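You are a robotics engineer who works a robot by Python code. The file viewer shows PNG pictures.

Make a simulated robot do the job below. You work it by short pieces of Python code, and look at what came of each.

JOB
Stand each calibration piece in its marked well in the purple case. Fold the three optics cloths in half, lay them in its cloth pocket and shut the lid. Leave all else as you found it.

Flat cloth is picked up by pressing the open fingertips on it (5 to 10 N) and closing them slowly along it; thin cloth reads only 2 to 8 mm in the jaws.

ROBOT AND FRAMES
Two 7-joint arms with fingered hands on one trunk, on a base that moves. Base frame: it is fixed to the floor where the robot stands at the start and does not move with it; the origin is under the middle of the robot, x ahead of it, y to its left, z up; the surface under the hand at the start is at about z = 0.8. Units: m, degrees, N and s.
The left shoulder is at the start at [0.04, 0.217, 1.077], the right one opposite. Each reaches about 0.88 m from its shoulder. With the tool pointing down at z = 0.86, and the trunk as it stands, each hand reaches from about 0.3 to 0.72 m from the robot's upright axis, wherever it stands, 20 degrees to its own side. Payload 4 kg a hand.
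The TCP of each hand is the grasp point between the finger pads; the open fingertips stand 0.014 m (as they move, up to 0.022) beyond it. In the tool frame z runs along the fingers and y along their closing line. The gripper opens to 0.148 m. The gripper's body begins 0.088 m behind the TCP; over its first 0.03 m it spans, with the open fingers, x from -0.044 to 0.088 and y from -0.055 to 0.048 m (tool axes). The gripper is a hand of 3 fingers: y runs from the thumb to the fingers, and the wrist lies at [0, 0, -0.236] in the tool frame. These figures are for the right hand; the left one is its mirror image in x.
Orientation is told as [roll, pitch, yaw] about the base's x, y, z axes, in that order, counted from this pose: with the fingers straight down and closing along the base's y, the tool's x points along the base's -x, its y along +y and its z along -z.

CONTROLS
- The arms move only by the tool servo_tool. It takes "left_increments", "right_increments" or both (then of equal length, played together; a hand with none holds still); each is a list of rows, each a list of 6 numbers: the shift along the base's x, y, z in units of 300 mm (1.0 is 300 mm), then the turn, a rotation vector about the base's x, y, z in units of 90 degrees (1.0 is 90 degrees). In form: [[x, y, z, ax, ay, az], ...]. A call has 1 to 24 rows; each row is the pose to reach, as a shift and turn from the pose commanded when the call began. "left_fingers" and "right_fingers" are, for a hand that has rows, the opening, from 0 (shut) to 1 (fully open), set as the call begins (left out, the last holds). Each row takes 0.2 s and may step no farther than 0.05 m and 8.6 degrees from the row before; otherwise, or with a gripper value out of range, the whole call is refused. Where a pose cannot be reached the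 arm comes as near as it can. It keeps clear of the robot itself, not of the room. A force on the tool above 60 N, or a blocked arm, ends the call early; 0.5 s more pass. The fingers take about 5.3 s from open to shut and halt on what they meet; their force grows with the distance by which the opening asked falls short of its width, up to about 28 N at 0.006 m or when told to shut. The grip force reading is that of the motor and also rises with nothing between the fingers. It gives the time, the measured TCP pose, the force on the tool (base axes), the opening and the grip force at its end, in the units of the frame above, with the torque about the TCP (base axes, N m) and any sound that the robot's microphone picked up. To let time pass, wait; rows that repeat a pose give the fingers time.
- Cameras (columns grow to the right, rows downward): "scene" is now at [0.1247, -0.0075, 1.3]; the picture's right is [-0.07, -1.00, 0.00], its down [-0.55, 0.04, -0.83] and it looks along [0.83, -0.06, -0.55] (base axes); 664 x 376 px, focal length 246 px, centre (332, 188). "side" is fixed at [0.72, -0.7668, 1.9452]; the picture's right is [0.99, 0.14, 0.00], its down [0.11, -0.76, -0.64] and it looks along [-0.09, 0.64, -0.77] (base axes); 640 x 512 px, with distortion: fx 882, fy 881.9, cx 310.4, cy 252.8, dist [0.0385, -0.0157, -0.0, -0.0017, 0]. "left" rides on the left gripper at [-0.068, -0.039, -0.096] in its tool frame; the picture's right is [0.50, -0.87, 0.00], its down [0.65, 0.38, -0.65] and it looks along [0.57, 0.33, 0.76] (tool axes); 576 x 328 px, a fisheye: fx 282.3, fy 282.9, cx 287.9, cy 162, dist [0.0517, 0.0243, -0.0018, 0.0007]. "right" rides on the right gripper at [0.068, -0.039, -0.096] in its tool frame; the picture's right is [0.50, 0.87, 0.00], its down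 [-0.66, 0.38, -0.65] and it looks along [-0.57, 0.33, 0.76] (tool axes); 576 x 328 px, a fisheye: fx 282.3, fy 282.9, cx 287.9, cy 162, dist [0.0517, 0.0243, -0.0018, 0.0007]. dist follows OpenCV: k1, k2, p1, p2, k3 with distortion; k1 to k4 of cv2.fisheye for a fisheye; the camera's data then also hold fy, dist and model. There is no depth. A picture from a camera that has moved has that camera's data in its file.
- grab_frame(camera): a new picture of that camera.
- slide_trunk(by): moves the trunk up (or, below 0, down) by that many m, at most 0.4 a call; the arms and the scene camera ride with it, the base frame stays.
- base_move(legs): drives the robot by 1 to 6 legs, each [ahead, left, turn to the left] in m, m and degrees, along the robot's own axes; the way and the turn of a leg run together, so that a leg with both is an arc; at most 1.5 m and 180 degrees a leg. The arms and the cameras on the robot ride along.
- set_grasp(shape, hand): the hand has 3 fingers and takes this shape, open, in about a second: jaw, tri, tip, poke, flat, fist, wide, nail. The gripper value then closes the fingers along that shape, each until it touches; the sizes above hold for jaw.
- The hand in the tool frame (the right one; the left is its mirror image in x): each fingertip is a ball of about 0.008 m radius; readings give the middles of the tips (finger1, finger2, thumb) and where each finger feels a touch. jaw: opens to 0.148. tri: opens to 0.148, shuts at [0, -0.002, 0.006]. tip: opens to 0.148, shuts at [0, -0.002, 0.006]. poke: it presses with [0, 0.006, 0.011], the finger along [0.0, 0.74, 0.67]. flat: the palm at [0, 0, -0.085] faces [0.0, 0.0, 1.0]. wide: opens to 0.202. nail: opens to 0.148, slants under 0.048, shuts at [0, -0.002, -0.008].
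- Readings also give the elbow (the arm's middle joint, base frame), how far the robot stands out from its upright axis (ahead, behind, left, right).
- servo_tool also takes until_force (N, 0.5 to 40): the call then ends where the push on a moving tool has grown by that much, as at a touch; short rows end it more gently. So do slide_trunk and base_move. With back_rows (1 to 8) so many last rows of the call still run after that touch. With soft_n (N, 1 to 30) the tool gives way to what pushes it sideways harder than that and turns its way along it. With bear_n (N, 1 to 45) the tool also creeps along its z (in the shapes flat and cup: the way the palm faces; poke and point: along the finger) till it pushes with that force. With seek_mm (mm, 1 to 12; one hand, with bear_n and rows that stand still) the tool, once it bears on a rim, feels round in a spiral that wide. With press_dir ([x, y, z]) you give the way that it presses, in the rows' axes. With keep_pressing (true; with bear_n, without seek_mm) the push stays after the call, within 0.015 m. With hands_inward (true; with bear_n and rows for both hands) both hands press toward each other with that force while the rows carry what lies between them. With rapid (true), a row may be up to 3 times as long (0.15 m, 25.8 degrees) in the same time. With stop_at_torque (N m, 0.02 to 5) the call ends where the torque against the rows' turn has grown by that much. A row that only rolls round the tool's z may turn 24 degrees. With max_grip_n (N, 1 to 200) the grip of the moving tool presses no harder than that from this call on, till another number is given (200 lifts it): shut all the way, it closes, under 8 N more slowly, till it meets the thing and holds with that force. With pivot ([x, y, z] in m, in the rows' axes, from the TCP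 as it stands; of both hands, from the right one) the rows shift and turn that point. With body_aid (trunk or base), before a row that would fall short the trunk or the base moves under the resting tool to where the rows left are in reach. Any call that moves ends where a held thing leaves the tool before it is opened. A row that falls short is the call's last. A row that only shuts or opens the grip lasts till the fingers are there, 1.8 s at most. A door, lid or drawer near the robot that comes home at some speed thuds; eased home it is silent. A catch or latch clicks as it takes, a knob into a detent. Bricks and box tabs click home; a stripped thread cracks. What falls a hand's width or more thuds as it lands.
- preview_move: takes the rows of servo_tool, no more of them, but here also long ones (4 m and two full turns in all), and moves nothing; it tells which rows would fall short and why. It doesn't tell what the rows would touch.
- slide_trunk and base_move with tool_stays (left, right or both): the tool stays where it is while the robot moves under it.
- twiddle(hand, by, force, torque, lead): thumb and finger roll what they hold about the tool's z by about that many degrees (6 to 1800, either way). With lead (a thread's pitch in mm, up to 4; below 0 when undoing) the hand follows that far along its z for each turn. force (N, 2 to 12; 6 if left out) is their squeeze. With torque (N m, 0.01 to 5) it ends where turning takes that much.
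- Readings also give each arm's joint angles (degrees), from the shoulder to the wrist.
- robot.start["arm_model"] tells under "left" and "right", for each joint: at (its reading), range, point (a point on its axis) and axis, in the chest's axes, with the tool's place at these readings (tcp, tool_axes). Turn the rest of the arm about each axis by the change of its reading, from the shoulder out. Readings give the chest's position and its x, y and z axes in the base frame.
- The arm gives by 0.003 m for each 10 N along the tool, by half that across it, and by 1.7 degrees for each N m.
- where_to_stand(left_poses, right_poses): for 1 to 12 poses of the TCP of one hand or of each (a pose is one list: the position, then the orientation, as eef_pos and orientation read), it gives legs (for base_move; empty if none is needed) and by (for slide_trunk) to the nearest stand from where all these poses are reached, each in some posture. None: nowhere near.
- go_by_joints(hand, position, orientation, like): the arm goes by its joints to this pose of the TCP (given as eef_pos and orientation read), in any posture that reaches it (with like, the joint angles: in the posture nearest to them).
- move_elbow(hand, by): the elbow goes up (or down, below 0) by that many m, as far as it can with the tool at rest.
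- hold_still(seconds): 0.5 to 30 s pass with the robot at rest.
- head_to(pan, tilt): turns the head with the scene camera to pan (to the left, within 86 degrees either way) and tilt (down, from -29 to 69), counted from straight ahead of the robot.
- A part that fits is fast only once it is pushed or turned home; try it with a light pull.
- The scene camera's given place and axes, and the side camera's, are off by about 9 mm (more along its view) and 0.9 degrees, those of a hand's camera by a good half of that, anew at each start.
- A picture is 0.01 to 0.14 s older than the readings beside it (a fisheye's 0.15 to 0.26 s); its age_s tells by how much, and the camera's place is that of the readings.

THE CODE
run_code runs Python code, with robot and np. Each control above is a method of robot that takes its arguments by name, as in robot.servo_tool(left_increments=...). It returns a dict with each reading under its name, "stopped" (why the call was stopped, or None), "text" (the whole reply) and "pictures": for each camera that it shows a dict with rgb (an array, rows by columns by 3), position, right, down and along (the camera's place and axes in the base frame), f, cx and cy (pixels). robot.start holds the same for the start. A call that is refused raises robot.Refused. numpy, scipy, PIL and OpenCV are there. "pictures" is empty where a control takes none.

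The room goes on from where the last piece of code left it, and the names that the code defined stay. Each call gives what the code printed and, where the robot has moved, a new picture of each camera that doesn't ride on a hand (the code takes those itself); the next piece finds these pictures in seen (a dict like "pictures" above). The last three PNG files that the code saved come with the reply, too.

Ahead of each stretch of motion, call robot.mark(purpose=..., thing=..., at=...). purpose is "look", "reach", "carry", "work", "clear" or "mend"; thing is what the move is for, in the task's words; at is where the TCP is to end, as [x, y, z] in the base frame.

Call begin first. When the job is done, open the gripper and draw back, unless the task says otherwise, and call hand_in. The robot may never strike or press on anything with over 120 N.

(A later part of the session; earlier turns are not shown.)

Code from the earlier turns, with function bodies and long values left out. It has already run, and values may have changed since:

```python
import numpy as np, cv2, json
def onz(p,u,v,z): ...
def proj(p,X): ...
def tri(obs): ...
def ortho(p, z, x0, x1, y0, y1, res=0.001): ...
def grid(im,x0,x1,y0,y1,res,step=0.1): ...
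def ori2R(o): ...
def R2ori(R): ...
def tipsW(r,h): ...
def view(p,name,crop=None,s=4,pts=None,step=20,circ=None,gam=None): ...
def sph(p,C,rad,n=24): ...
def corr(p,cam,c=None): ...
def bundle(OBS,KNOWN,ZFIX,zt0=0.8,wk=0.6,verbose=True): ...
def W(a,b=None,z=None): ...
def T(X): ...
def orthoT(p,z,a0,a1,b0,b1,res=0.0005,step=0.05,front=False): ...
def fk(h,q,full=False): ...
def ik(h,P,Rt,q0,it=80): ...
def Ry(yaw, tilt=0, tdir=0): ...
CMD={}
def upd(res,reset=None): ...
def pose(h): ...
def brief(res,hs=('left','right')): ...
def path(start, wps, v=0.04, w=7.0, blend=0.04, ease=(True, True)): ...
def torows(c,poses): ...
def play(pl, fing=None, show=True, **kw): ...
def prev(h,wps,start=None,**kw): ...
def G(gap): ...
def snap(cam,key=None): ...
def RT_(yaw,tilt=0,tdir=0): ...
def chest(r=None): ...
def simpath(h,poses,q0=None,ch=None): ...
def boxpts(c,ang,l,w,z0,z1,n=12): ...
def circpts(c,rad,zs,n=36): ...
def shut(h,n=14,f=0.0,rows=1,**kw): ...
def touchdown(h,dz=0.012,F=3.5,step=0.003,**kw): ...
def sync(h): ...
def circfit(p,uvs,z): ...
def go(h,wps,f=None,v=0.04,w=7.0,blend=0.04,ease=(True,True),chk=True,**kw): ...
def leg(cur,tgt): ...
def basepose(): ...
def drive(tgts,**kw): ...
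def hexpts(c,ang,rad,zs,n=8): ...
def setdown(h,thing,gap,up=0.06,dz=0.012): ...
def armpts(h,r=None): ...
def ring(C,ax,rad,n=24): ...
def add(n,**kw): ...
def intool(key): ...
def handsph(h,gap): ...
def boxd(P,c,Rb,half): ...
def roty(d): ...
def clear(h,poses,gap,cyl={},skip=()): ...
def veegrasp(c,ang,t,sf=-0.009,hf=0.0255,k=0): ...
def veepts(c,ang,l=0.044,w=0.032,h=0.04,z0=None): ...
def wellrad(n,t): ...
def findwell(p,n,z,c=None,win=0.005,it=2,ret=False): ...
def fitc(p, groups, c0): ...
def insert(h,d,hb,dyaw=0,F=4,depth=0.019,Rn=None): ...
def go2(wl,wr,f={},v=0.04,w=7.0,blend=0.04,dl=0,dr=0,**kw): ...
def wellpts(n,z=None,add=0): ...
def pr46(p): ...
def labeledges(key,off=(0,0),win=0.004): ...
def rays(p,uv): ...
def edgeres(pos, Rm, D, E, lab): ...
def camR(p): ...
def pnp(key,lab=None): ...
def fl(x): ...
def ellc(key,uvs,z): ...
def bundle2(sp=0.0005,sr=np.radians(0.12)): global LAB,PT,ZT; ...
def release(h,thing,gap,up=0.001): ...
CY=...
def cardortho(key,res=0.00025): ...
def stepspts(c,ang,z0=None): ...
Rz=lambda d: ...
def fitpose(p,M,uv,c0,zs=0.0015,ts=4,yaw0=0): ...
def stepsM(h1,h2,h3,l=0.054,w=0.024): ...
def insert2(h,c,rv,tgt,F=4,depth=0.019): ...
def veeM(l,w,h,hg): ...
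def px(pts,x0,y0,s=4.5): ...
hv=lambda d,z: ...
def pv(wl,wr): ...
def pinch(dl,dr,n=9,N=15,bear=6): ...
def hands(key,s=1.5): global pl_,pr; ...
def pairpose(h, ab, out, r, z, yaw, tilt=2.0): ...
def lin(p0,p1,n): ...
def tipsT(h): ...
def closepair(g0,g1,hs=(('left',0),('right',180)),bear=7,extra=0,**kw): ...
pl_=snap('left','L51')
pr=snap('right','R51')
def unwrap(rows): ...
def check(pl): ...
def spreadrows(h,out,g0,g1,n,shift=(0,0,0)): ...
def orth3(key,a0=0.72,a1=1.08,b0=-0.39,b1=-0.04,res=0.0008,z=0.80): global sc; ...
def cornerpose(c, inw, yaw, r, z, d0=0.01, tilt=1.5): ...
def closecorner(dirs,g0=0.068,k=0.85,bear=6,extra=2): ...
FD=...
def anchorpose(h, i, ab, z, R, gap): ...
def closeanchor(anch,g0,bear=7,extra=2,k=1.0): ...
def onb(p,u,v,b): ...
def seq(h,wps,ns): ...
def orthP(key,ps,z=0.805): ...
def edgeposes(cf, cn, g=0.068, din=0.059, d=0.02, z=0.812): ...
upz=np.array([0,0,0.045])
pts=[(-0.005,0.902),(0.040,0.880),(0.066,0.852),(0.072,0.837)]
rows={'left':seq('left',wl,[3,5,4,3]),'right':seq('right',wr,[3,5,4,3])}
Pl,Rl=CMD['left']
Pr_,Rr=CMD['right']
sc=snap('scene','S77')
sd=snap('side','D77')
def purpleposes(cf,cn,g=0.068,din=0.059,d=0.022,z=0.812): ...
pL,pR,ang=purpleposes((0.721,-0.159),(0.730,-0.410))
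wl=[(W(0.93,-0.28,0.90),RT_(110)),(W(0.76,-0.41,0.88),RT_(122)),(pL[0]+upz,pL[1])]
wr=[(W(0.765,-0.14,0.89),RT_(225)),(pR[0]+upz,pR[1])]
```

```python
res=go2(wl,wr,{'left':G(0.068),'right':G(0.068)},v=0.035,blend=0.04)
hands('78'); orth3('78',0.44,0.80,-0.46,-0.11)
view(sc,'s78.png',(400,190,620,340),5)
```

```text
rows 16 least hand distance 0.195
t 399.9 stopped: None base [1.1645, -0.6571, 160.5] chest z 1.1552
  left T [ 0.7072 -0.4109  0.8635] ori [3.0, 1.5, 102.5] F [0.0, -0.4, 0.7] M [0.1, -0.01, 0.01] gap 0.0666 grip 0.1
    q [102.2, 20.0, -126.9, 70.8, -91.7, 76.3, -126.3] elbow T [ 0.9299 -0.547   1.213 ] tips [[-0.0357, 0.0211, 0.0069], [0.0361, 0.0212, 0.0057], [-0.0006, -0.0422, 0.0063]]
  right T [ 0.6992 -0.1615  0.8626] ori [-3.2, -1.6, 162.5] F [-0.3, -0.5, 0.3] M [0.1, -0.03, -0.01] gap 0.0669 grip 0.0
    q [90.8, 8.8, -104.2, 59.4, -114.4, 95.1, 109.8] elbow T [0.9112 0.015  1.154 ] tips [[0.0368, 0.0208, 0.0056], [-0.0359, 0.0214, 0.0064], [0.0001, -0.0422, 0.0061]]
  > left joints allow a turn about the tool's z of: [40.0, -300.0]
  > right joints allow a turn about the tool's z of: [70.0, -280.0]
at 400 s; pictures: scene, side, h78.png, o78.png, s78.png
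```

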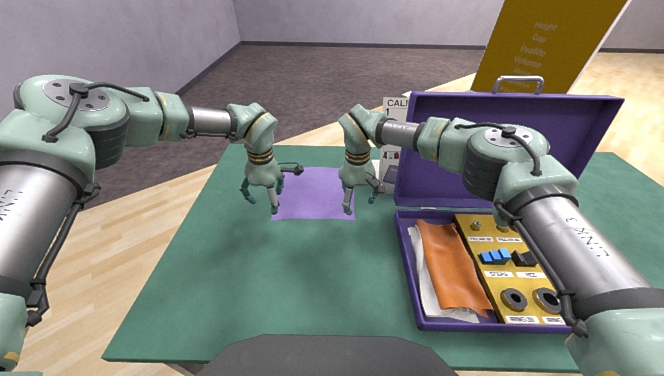

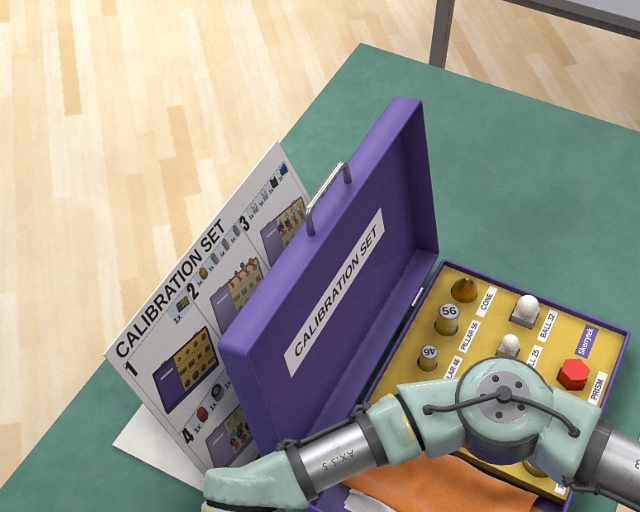

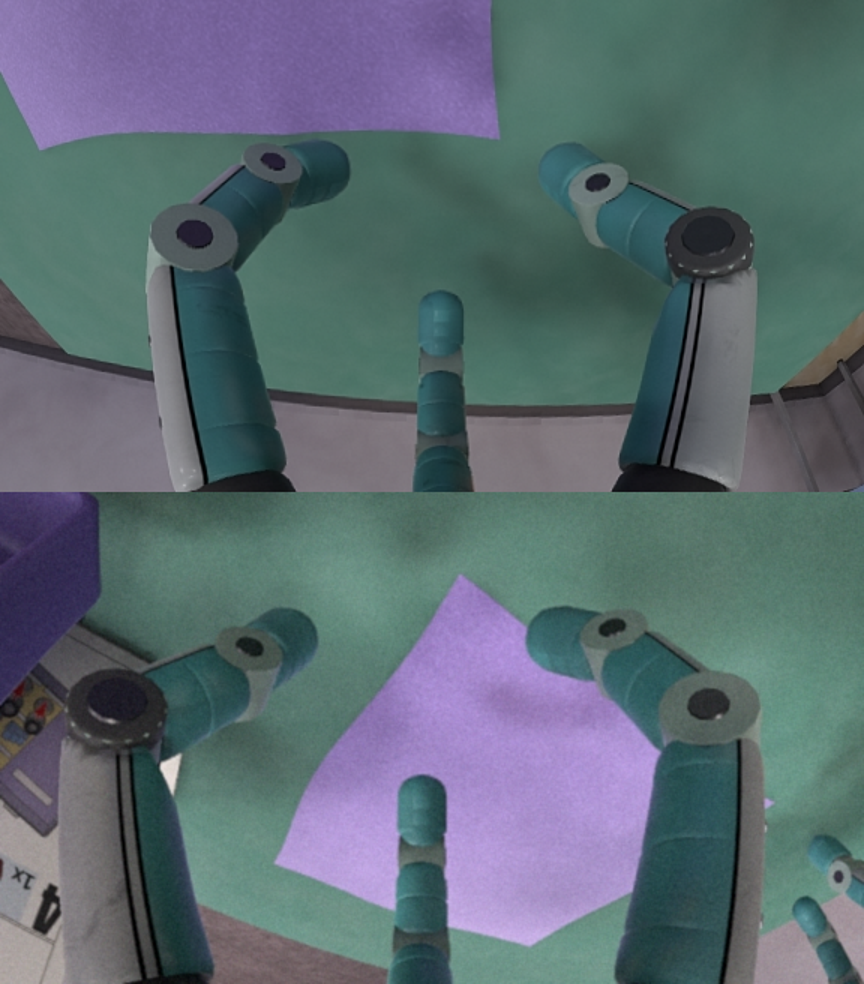

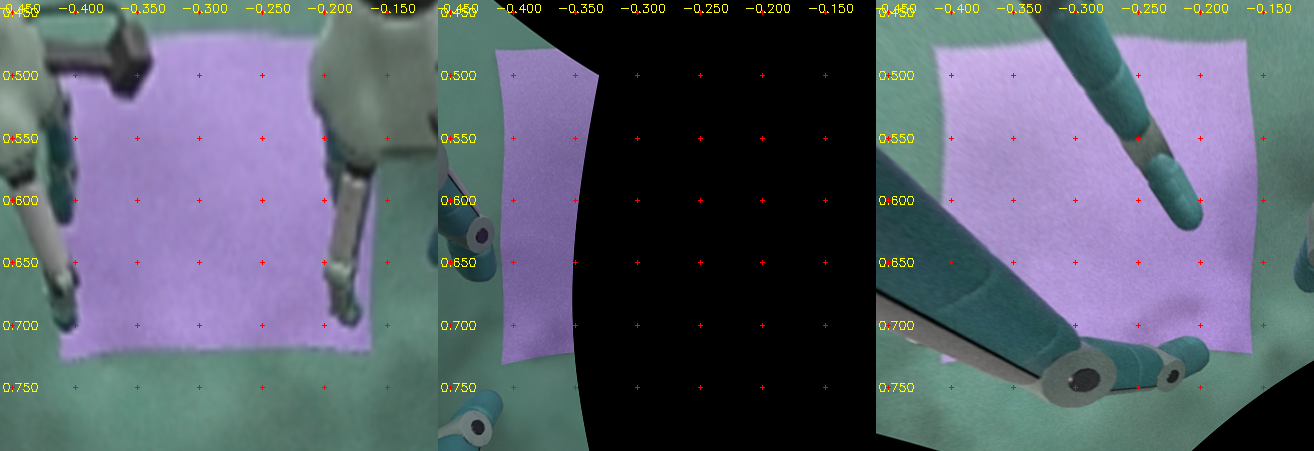

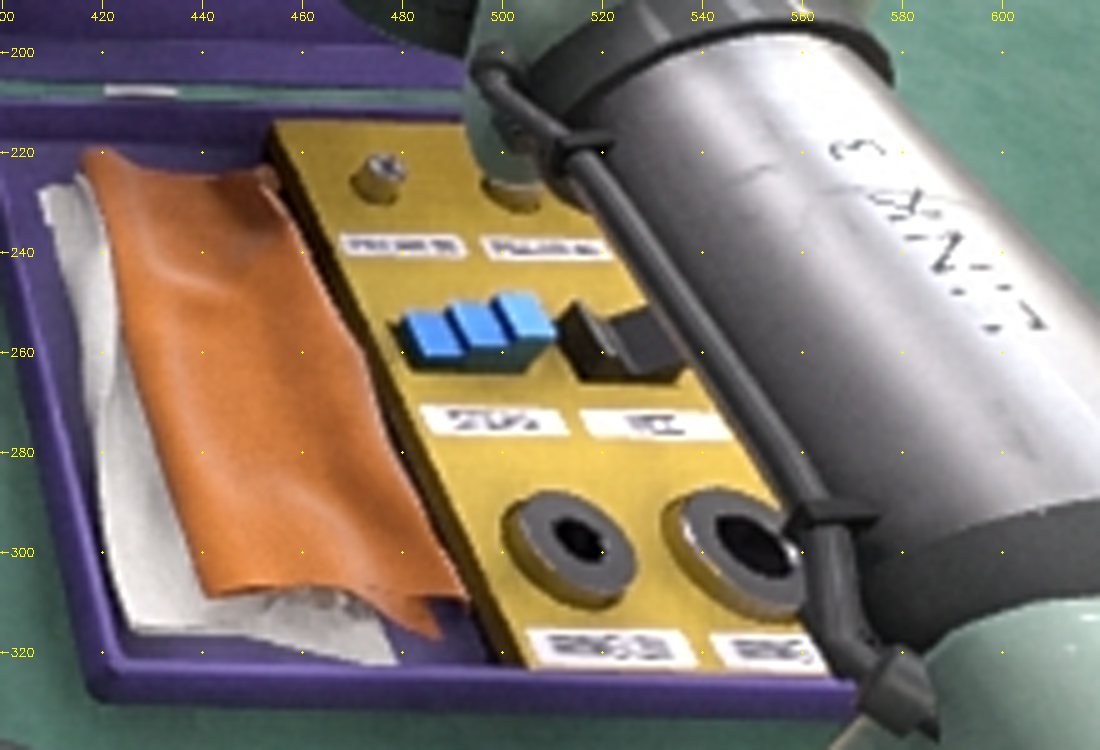

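```python
pL,pR,ang=purpleposes((0.722,-0.159),(0.7305,-0.409))
res=go2([pL],[pR],{},v=0.014)
robot.mark(purpose='work',thing='purple optics cloth',at=list(pR[0]+W(-0.03,-0.017,-0.002)))
res=play({'left':[CMD['left']]*4,'right':[CMD['right']]*4},bear_n=6.5); print(tipsT('left')); print(tipsT('right'))
sync('left'); sync('right')
res=closeanchor({'left':0,'right':1},0.068,bear=6,extra=3); print(tipsT('left')); print(tipsT('right'))
hands('79')
```

```text
rows 5 least hand distance 0.248
t 401.6 stopped: None base [1.1645, -0.6571, 160.5] chest z 1.1552
  left T [ 0.7087 -0.409   0.8177] ori [3.1, 1.8, 102.5] F [-0.6, -0.7, 0.1] M [0.14, -0.11, 0.01] gap 0.0666 grip 0.0
    q [97.2, 18.9, -127.1, 68.8, -93.3, 72.7, -124.1] elbow T [ 0.9244 -0.5404  1.182 ] tips [[-0.0357, 0.0211, 0.0069], [0.0361, 0.0212, 0.0057], [-0.0006, -0.0422, 0.0063]]
  right T [ 0.6995 -0.1619  0.8181] ori [-2.8, -2.0, 162.6] F [-0.2, -0.8, 0.5] M [0.12, -0.02, 0.01] gap 0.0669 grip 0.2
    q [86.2, 8.3, -104.2, 57.6, -115.7, 90.7, 111.2] elbow T [0.9122 0.0122 1.125 ] tips [[0.0368, 0.0208, 0.0056], [-0.0359, 0.0214, 0.0064], [0.0001, -0.0422, 0.0061]]
  > left joints allow a turn about the tool's z of: [40.0, -300.0]
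  > right joints allow a turn about the tool's z of: [80.0, -280.0]
t 402.6 stopped: None base [1.1645, -0.6571, 160.5] chest z 1.1553
  left T [ 0.7087 -0.4086  0.8155] ori [2.8, 1.8, 102.5] F [-0.6, -1.2, 6.0] M [0.21, -0.32, 0.0] gap 0.0678 grip 0.0
    q [96.7, 18.6, -127.0, 67.7, -92.9, 72.9, -125.0] elbow T [ 0.9238 -0.5385  1.179 ] tips [[-0.0357, 0.0211, 0.0069], [0.0361, 0.0212, 0.0057], [-0.0002, -0.041, 0.0071]]
  right T [ 0.6997 -0.1614  0.8166] ori [-2.6, -1.8, 162.6] F [0.2, -0.8, 6.3] M [-0.14, -0.17, 0.02] gap 0.0672 grip 0.1
    q [85.9, 8.2, -104.1, 56.9, -115.5, 90.6, 110.6] elbow T [0.9126 0.0113 1.123 ] tips [[0.0352, 0.0209, 0.0051], [-0.0359, 0.0214, 0.0064], [0.0001, -0.0422, 0.0061]]
  > left_mean force: [-0.16, -1.05, 4.28]
  > left_touch: [-, -, [-0.0044, -0.0447, 0.0137]]
  > right_mean force: [-0.09, -0.77, 4.14]
  > right_touch: [[0.0336, 0.0255, 0.0152], -, -]
  > left joints allow a turn about the tool's z of: [40.0, -300.0]
  > right joints allow a turn about the tool's z of: [80.0, -280.0]
[[ 0.6718 -0.3898  0.8085]
 [ 0.7097 -0.4506  0.812 ]
 [ 0.7432 -0.3871  0.8064]]
[[ 0.7354 -0.1807  0.8095]
 [ 0.6644 -0.1838  0.8104]
 [ 0.6981 -0.119   0.8124]]
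t 406.4 stopped: None base [1.1644, -0.6571, 160.5] chest z 1.1552
  left T [ 0.6778 -0.3926  0.8139] ori [3.2, 1.9, 102.5] F [0.2, -0.5, 2.9] M [0.09, 0.07, 0.02] gap 0.0179 grip 27.5
    q [93.8, 12.9, -126.1, 54.9, -90.5, 76.3, -132.6] elbow T [ 0.9152 -0.5023  1.162 ] tips [[-0.0041, -0.0076, 0.0035], [0.0047, -0.0071, 0.0053], [-0.0001, -0.0224, 0.0007]]
  right T [ 0.6682 -0.1792  0.8162] ori [-2.8, -2.2, 162.6] F [-1.1, 0.0, 5.9] M [0.12, 0.02, 0.01] gap 0.0013 grip 27.7
    q [84.5, -0.6, -104.2, 37.9, -113.2, 91.6, 100.0] elbow T [ 0.9146 -0.0453  1.114 ] tips [[0.0122, 0.0071, -0.0007], [-0.0012, 0.0081, 0.0059], [0.0005, -0.0023, 0.0058]]
  > left_mean force: [0.12, -1.61, 4.42]
  > right_mean force: [-0.95, 0.56, 6.18]
  > left joints allow a turn about the tool's z of: [30.0, -300.0]
  > right joints allow a turn about the tool's z of: [80.0, -270.0]
[[ 0.682  -0.3853  0.8098]
 [ 0.6862 -0.3931  0.8084]
 [ 0.6967 -0.3807  0.8119]]
[[ 0.6806 -0.1859  0.8161]
 [ 0.667  -0.1871  0.81  ]
 [ 0.6683 -0.1767  0.8105]]
at 407 s; pictures: scene, side, h79.png
```

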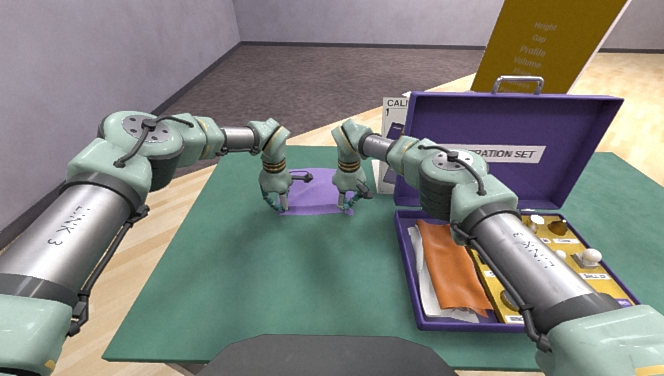

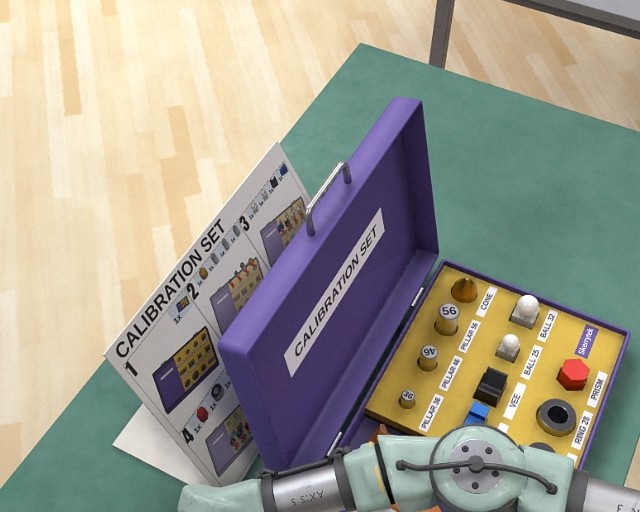

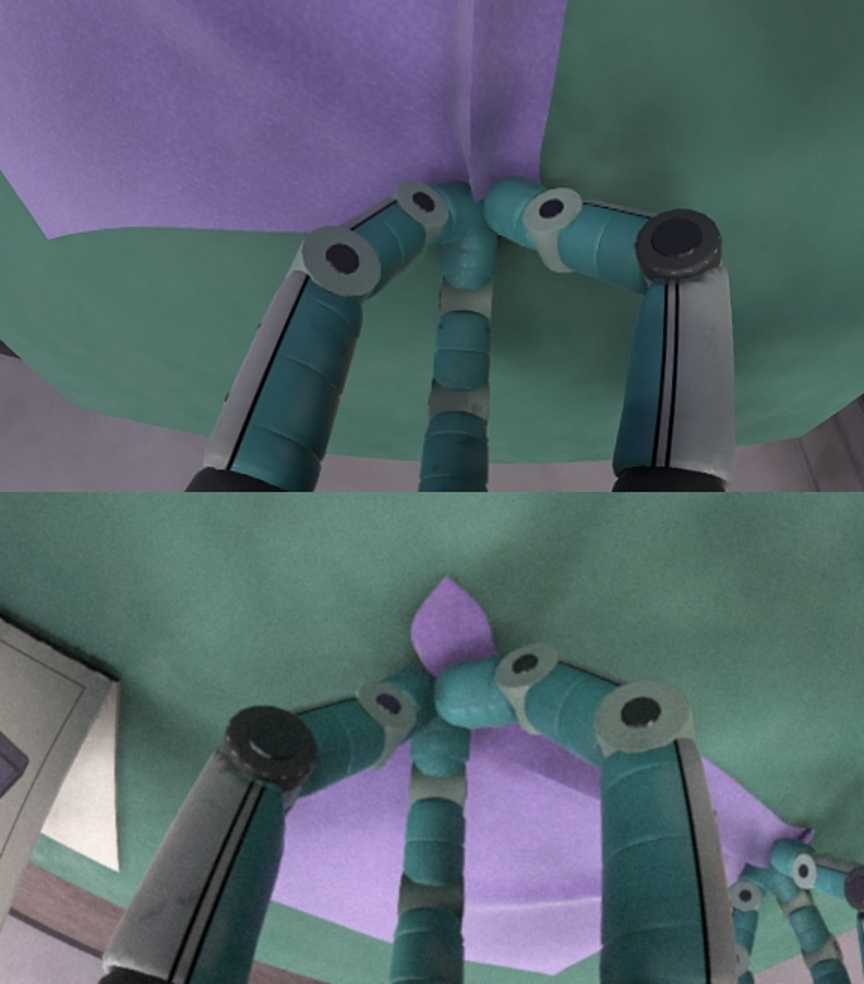

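```python
sync('left'); sync('right'); Pl,Rl=CMD['left']; Pr_,Rr=CMD['right']
robot.mark(purpose='carry',thing='purple optics cloth',at=list(W(0.753,0.08,1.09)))
dv=W(0.015,0,0.04)
res=play({'left':lin(CMD['left'],(Pl+dv,Rl),4),'right':lin(CMD['right'],(Pr_+dv,Rr),4)})
hands('80')
```

```text
t 408.1 stopped: None base [1.1645, -0.6571, 160.5] chest z 1.1552
  left T [ 0.6934 -0.3928  0.8528] ori [3.2, 2.0, 102.5] F [-0.2, 0.1, 0.0] M [0.02, -0.02, 0.01] gap 0.0154 grip 27.9
    q [99.6, 16.0, -126.2, 64.4, -91.4, 77.6, -128.3] elbow T [ 0.9212 -0.5225  1.198 ] tips [[-0.0035, -0.008, 0.0047], [0.0048, -0.0068, 0.0066], [-0.0002, -0.0218, 0.0023]]
  right T [ 0.6843 -0.179   0.8532] ori [-2.8, -2.0, 162.5] F [-0.5, -0.7, -0.3] M [0.12, -0.05, -0.02] gap 0.001 grip 27.5
    q [89.2, 4.2, -104.1, 50.8, -113.6, 94.4, 106.2] elbow T [ 0.9112 -0.0147  1.144 ] tips [[0.0122, 0.0071, -0.0007], [-0.0012, 0.0081, 0.0059], [-0.0001, -0.002, 0.0062]]
  > left joints allow a turn about the tool's z of: [40.0, -300.0]
  > right joints allow a turn about the tool's z of: [70.0, -270.0]
at 409 s; pictures: scene, side, h80.png
```

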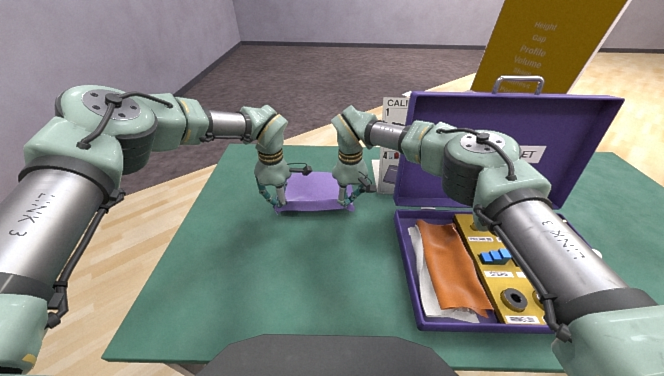

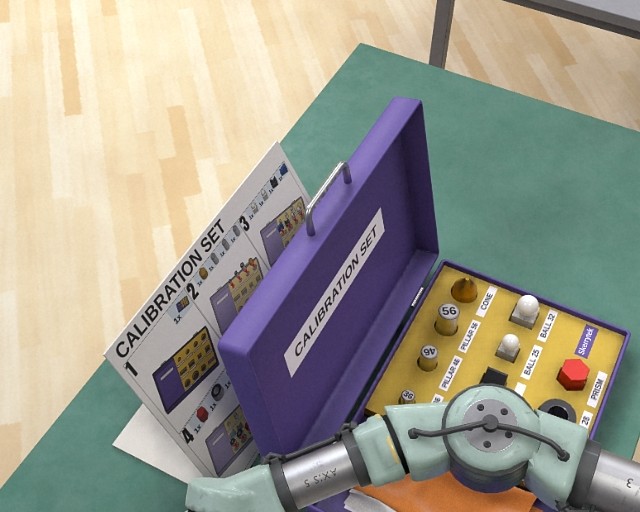

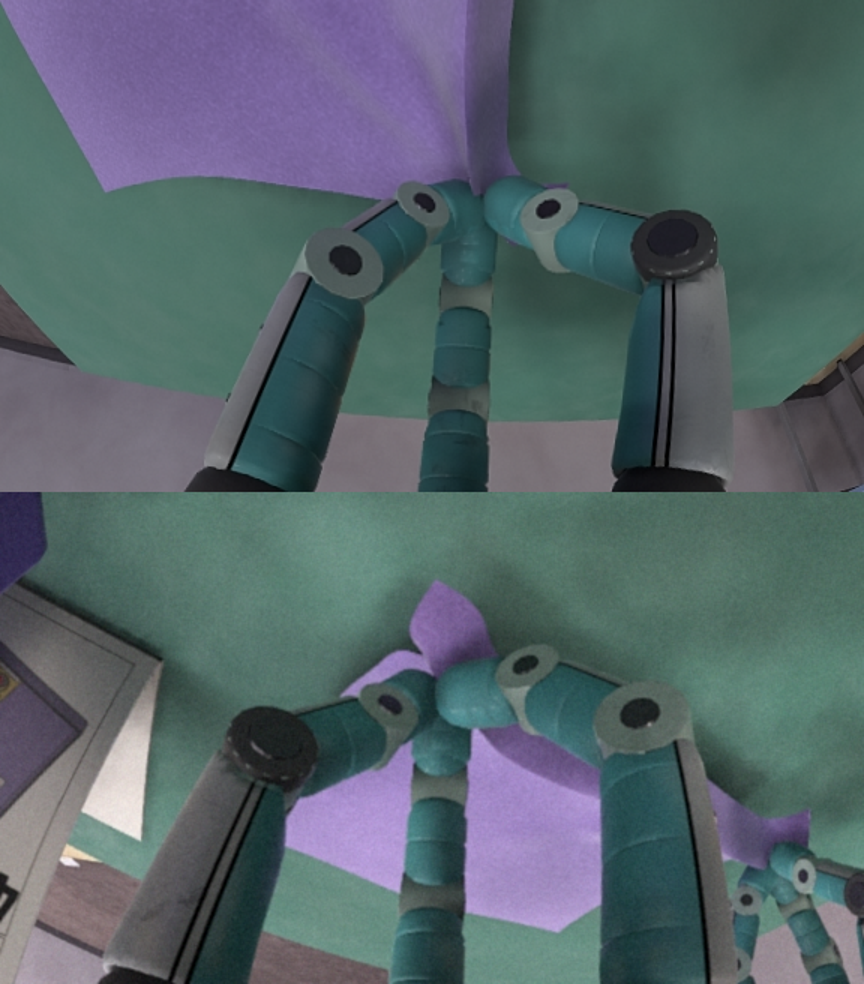

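```python
sync('left'); sync('right')
C0=(T(CMD['left'][0])+T(CMD['right'][0]))/2; ph0=-87.5
def both(C,ph,half=0.1055):
    e=np.array([np.cos(np.radians(ph)),np.sin(np.radians(ph)),0]); C=np.array(C)
    return (W(C+e*half),RT_(210+ph)),(W(C-e*half),RT_(270+ph))
keys=[((0.745,-0.285,0.95),-82),((0.805,-0.27,1.05),-55),((0.845,-0.19,1.09),-22),((0.858,-0.08,1.095),-2)]
wl=[both(*k)[0] for k in keys]; wr=[both(*k)[1] for k in keys]
ns=[6,6,7,7]
rows={'left':seq('left',wl,ns),'right':seq('right',wr,ns)}
# round the corners a little
for h in rows:
    P=np.array([CMD[h][0]]+[p for p,_ in rows[h]])
    for _ in range(3): P[1:-1]=0.25*P[:-2]+0.5*P[1:-1]+0.25*P[2:]
    rows[h]=[(P[i+1],R) for i,(_,R) in enumerate(rows[h])]
sp=[np.linalg.norm(a[0]-b[0]) for a,b in zip(rows['left'],rows['right'])]; print(np.round([min(sp),max(sp)],4))
print(clear('right',rows['right'],0.01,CY))
check(rows); res=play(rows)
hands('81'); sc=snap('scene','S81'); view(sc,'s81.png',(300,100,520,340),4)
```

```text
[0.2025 0.2133]
{'lid': (0.0547, 34), 'card': (0.1172, 30), 'case': (0.1028, 31), 'table': (0.0567, 0), 'ring28': (0.396, 47), 'p36': (0.2891, 34), 'p46': (0.3557, 4), 'prism': (0.4521, 4), 'p56': (0.4062, 4), 'cone': (0.4686, 4), 'ring20': (0.3392, 47), 'ball25': (0.4207, 4), 'stepsT': (0.3138, 47), 'vee': (0.3626, 47), 'ball32': (0.4775, 5), 'ball32c': (0.4866, 4)}
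t 416.2 stopped: None base [1.1645, -0.6571, 160.5] chest z 1.1554
  left T [ 0.9635 -0.0831  1.0952] ori [-0.2, -0.1, -171.4] F [0.0, -1.2, -0.2] M [0.21, 0.0, 0.01] gap 0.0147 grip 28.0
    q [132.3, -9.5, -104.1, 88.9, -72.1, 87.8, -1.0] elbow T [ 1.0089 -0.3567  1.39  ] tips [[-0.0035, -0.008, 0.0047], [0.0048, -0.0062, 0.006], [0.0, -0.0211, 0.0016]]
  right T [ 0.7537 -0.0751  1.0954] ori [0.1, 0.0, -111.5] F [0.0, -0.5, -0.4] M [0.07, 0.01, -0.02] gap 0.001 grip 28.1
    q [118.5, 23.5, -108.2, 74.3, -100.0, 111.7, 12.5] elbow T [0.9687 0.1075 1.313 ] tips [[0.0122, 0.0071, -0.0007], [-0.0012, 0.0081, 0.0059], [-0.0001, -0.002, 0.0062]]
  > left joints allow a turn about the tool's z of: [170.0, -140.0]
  > right joints allow a turn about the tool's z of: [160.0, -180.0]
at 418 s; pictures: scene, side, h81.png, s81.png
```

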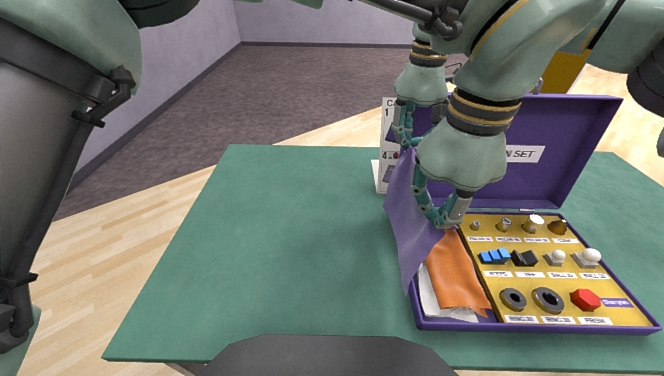

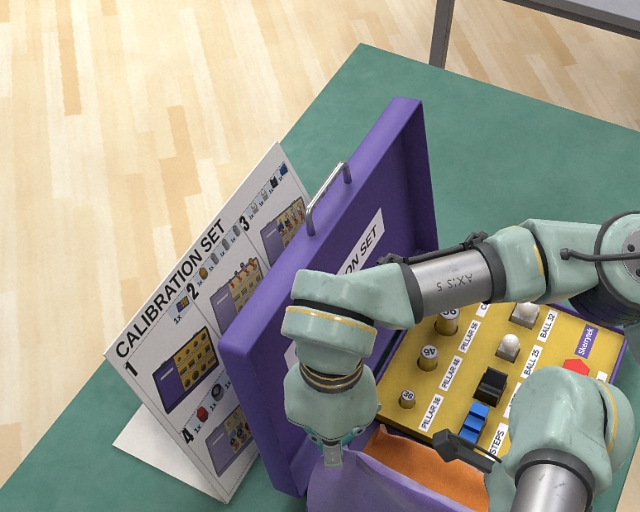

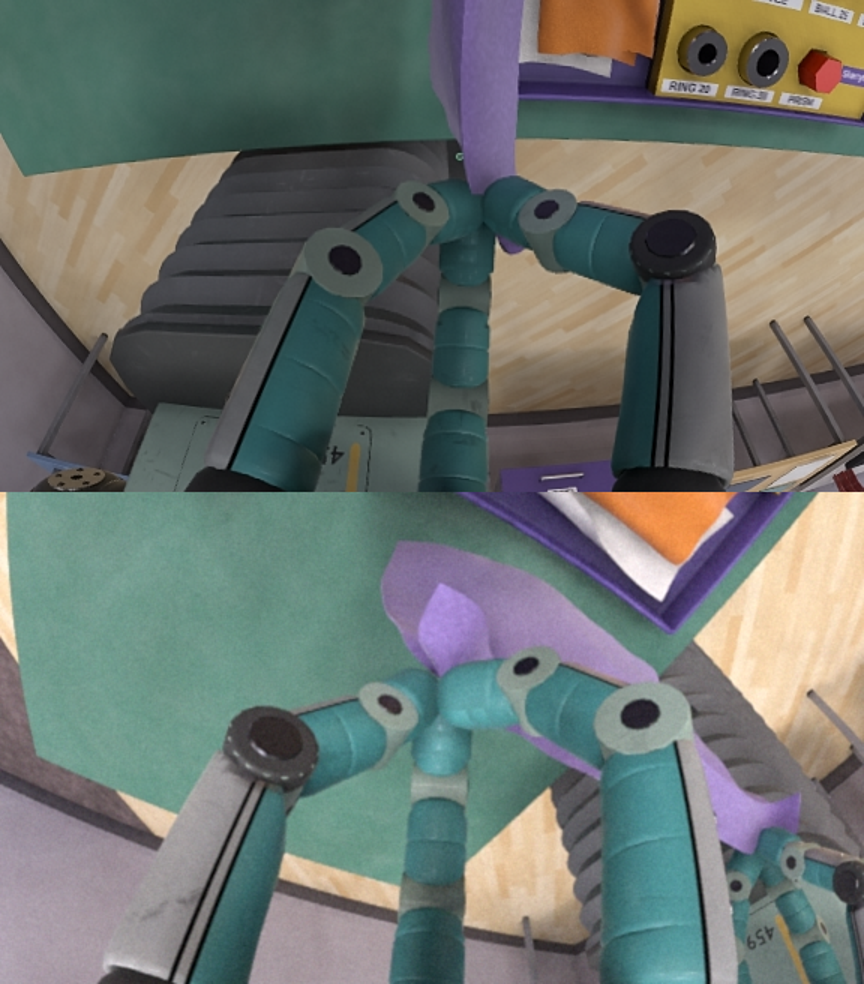

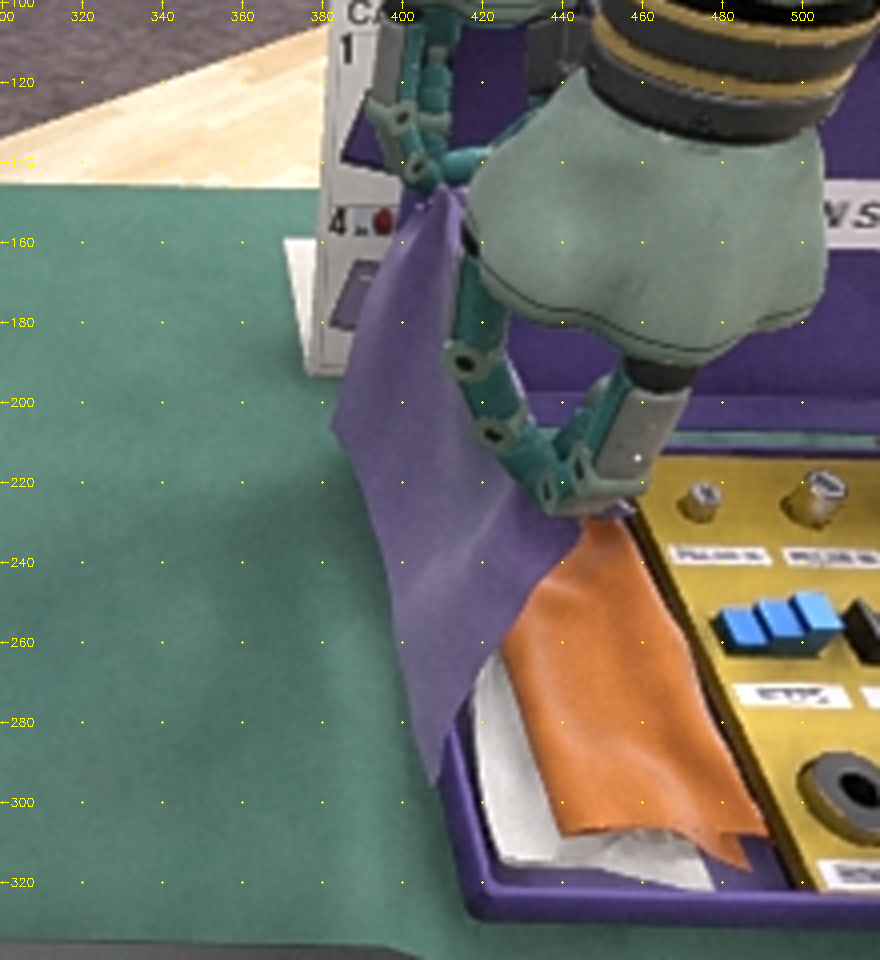

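```python
print('far',T(tri([(sc,382.7,206),(pr,398/1.5,(543-492)/1.5)])[0]))
sc81=sc
res=drive([(1.317,-0.066,180)])
hands('82'); sc=snap('scene','S82'); sd=snap('side','D82'); view(sc,'s82.png',(320,170,460,340),6); view(sd,'d82.png',(320,300,520,512),4)
```

```text
far [ 0.741  -0.0929  0.8818]
[[ 0.    -0.165  0.   ]]
t 420.6 stopped: None base [1.2225, -0.4997, 160.1] chest z 1.1554
  left T [0.9637 0.0803 1.0951] ori [0.0, -0.1, -171.3] F [0.0, -0.5, 0.0] M [0.12, 0.02, 0.01] gap 0.0147 grip 27.3
    q [132.3, -9.6, -104.2, 88.8, -72.0, 88.1, -1.2] elbow T [ 1.0096 -0.1909  1.39  ] tips [[-0.0035, -0.008, 0.0047], [0.0048, -0.0062, 0.006], [0.0, -0.0211, 0.0016]]
  right T [0.7536 0.0883 1.0956] ori [0.1, 0.0, -111.5] F [-0.5, -0.6, 0.1] M [0.1, -0.06, 0.0] gap 0.001 grip 27.7
    q [118.5, 23.5, -108.2, 74.3, -100.0, 111.7, 12.6] elbow T [0.9678 0.2717 1.313 ] tips [[0.0122, 0.0071, -0.0007], [-0.0012, 0.0081, 0.0059], [-0.0001, -0.002, 0.0062]]
base T [  1.3192  -0.063  179.6   ]
at 423 s; pictures: scene, side, h82.png, s82.png, d82.png
```

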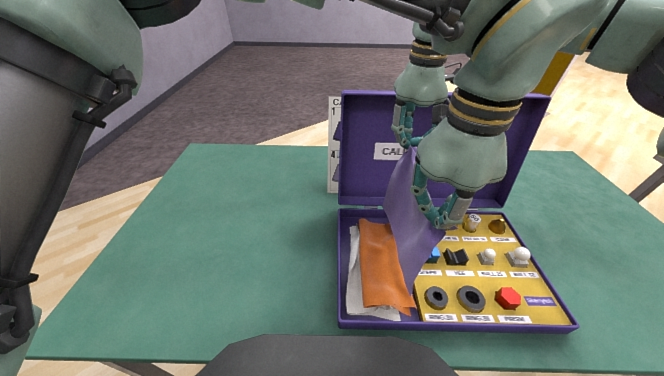

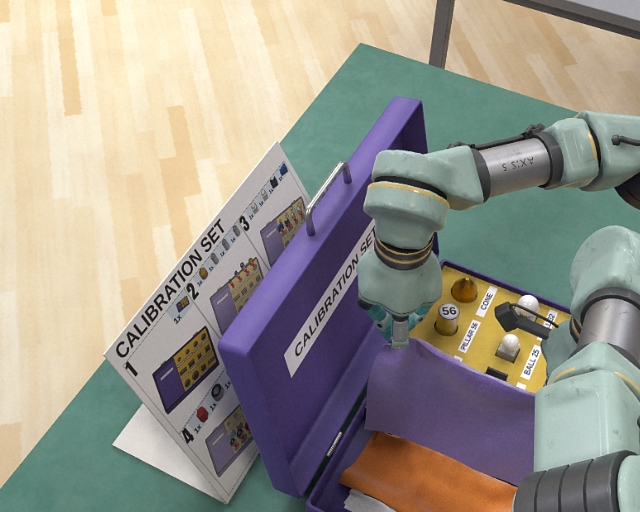

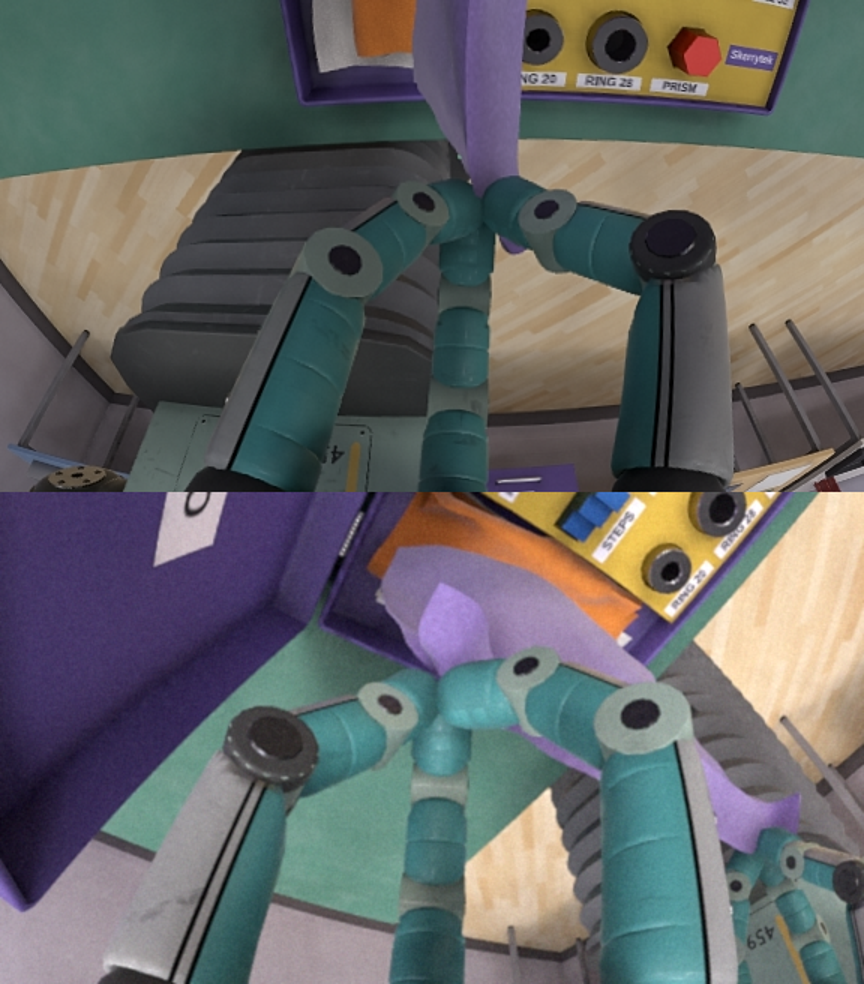

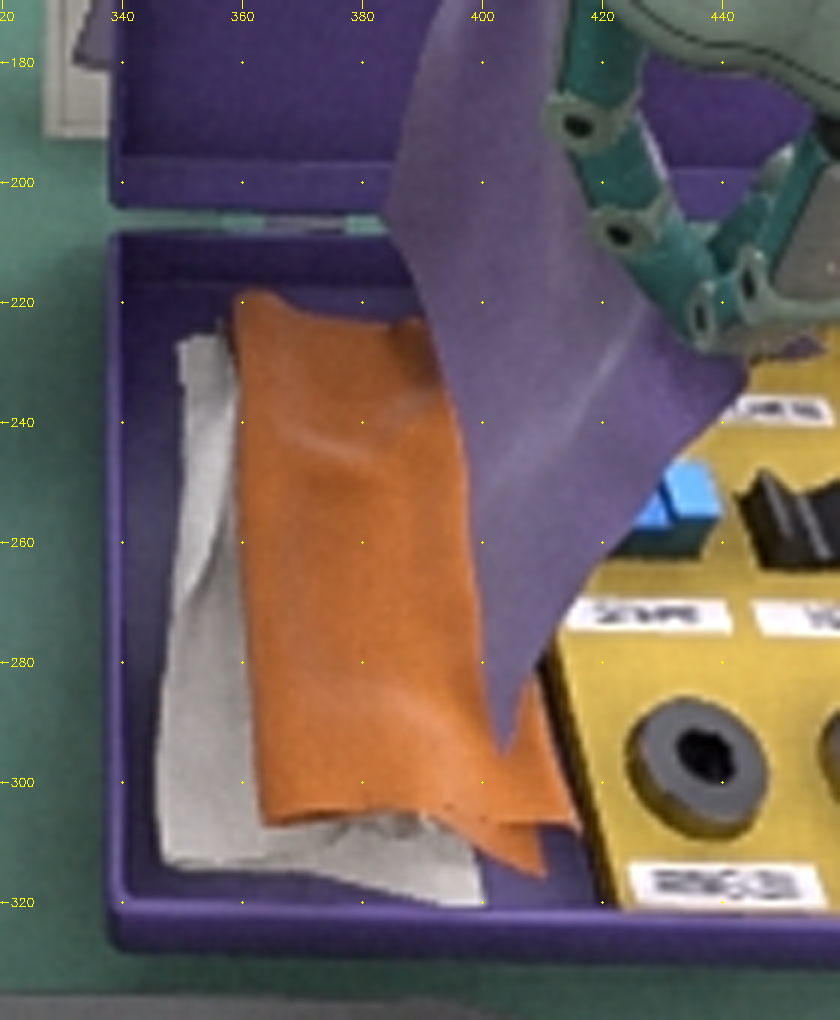

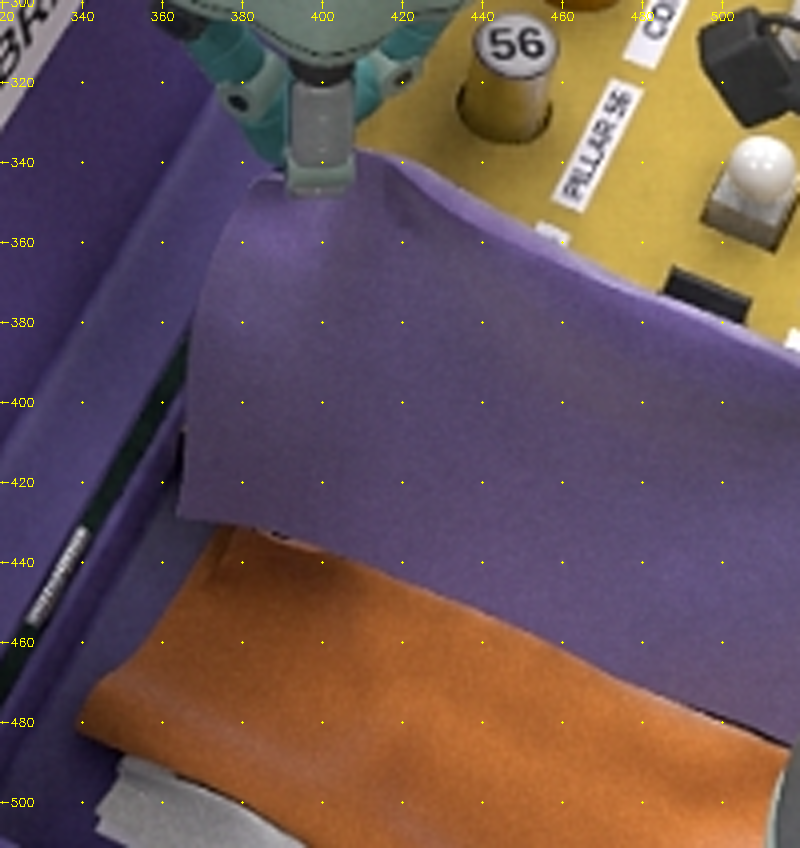

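```python
X,e=tri([(sd,364.5,428.5),(sc,383.7,206),(pr,398/1.5,55/1.5)]); Xf=T(X); print('far',Xf,np.round(e,4))
for z in(0.87,0.88,0.89): q=T(onz(sc,403.5,295,z)); print('near',q,np.linalg.norm(q-Xf))
print('near fold',T(tri([(sc81,440,308),(sc,363.5,307)])[0]),'near top corner',T(tri([(sc81,491,309),(sc,416.3,308.3)])[0]),'near bottom corner',T(tri([(sc81,487,317),(sc,410.3,316)])[0]))
print('far fold',T(tri([(sd,343,470),(sc,361,218.5),(pr,368/1.5,76/1.5)])[0]))
print('white near',T(tri([(sc81,425,315.5),(sc,347.5,313.5)])[0]))
```

```text
far [0.7416 0.0704 0.8829] [0.0025 0.0029 0.0013]
near [0.975  0.0825 0.87  ] 0.23405049596079996
near [0.9795 0.0795 0.88  ] 0.2381175173747642
near [0.9841 0.0765 0.89  ] 0.242650267581772
near fold [0.9777 0.007  0.8161] near top corner [0.9725 0.1249 0.8026] near bottom corner [0.9898 0.1076 0.8043]
far fold [0.7319 0.0229 0.8229]
white near [ 0.9909 -0.0275  0.8113]
at 423 s; pictures: none, as the robot has not moved
```

```python
AR,AL=0.754,0.964
robot.mark(purpose='work',thing='purple optics cloth',at=list(W(AR,-0.028,0.910)))
sync('left'); sync('right')
wl=[(W(AL,0.088,1.027),RT_(209)),(W(AL,-0.038,0.910),RT_(210))]
wr=[(W(AR,0.102,1.027),RT_(269)),(W(AR,-0.028,0.910),RT_(270))]
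rows={'left':seq('left',wl,[7,15]),'right':seq('right',wr,[7,15])}
check(rows); res=play(rows)
hands('83'); sc=snap('scene','S83'); sd=snap('side','D83'); orthP('83',[sc,sd,pl_,pr],0.814)
```

```text
t 427.9 stopped: None base [1.2224, -0.4998, 160.1] chest z 1.1557
  left T [ 0.9639 -0.0381  0.9102] ori [0.0, 0.2, -169.8] F [-0.2, 0.1, 0.1] M [0.02, -0.03, 0.0] gap 0.0147 grip 27.6
    q [118.1, 1.1, -121.6, 117.6, -91.2, 60.2, 26.7] elbow T [ 0.9468 -0.262   1.315 ] tips [[-0.0035, -0.008, 0.0047], [0.0048, -0.0062, 0.006], [0.0, -0.0211, 0.0016]]
  right T [ 0.7544 -0.0286  0.91  ] ori [-0.1, -0.1, -109.3] F [-0.1, -0.3, 0.2] M [0.06, 0.01, 0.0] gap 0.001 grip 28.3
    q [98.0, 11.7, -105.7, 75.7, -107.1, 93.5, 33.7] elbow T [0.9164 0.1983 1.199 ] tips [[0.0122, 0.0071, -0.0007], [-0.0012, 0.0081, 0.0059], [-0.0001, -0.002, 0.0062]]
  > left joints allow a turn about the tool's z of: [190.0, -140.0]
  > right joints allow a turn about the tool's z of: [160.0, -200.0]
at 428 s; pictures: scene, side, h83.png, o83.png
```

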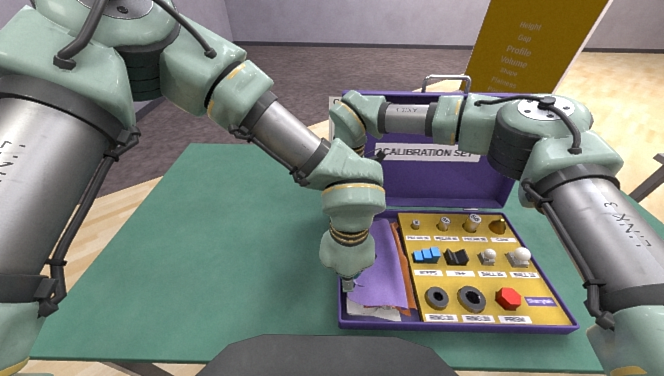

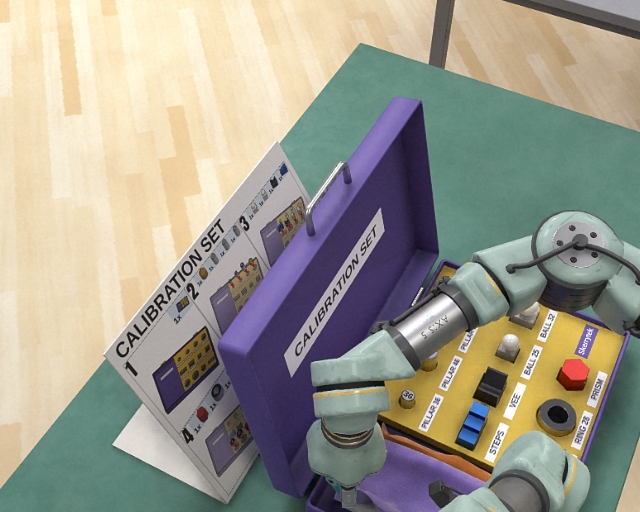

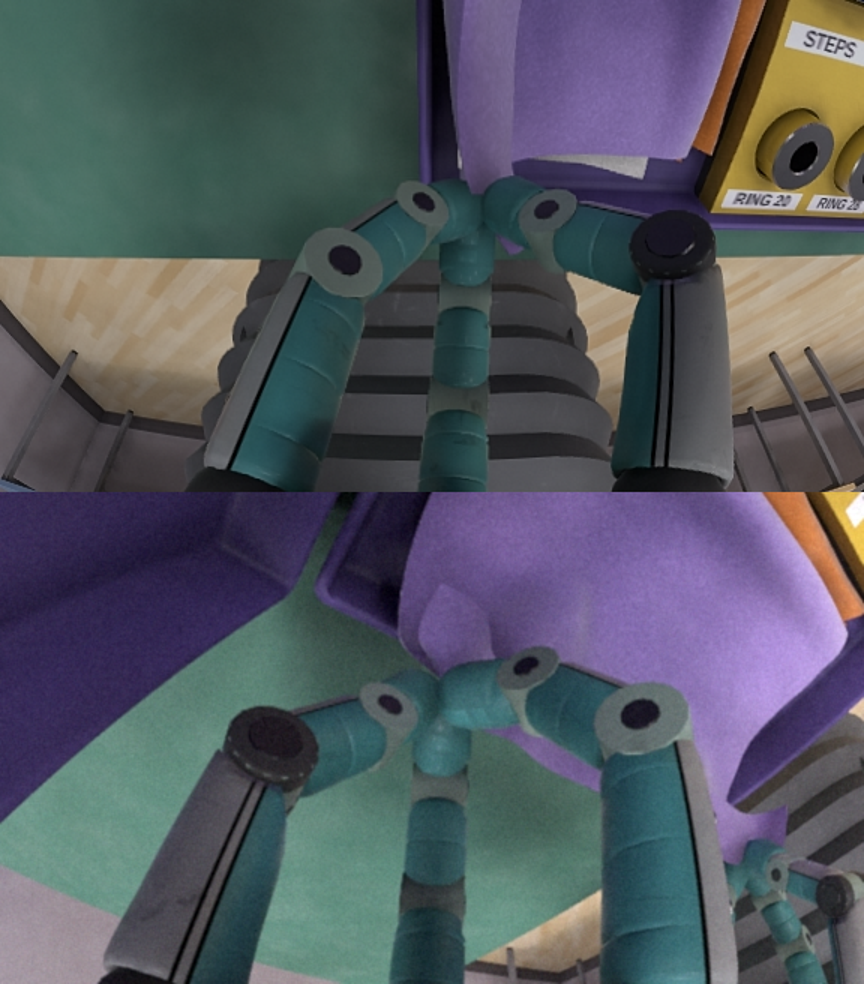

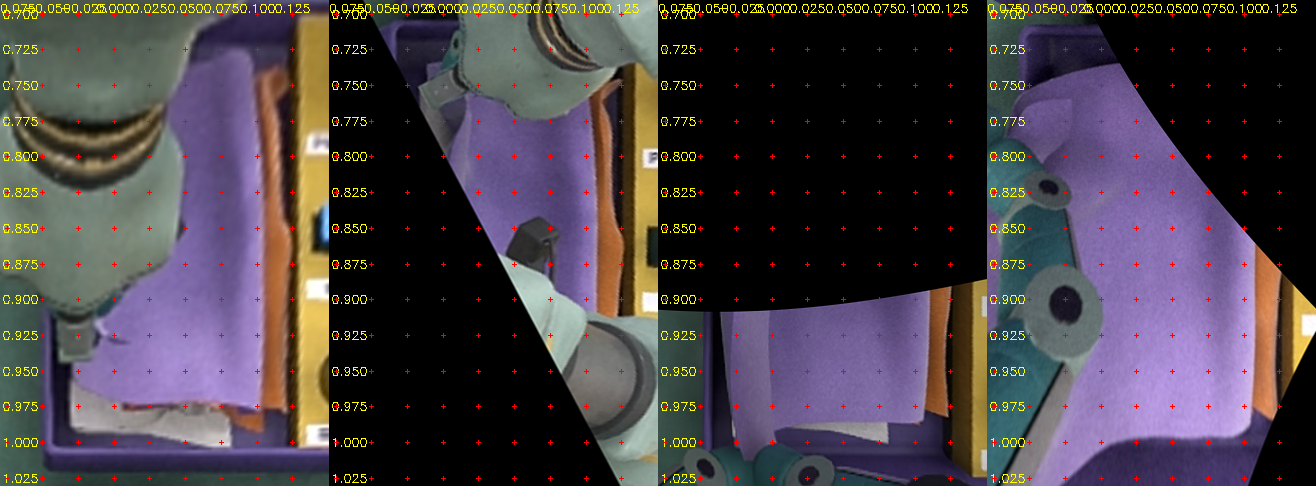

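```python
view(pl_,'l83.png',(340,0,520,130),6,gam=0.8); view(pr,'r83.png',(456,20,576,170),6); view(sc,'s83.png',(340,205,440,335),8)
```

```text
at 428 s; pictures: l83.png, r83.png, s83.png
```

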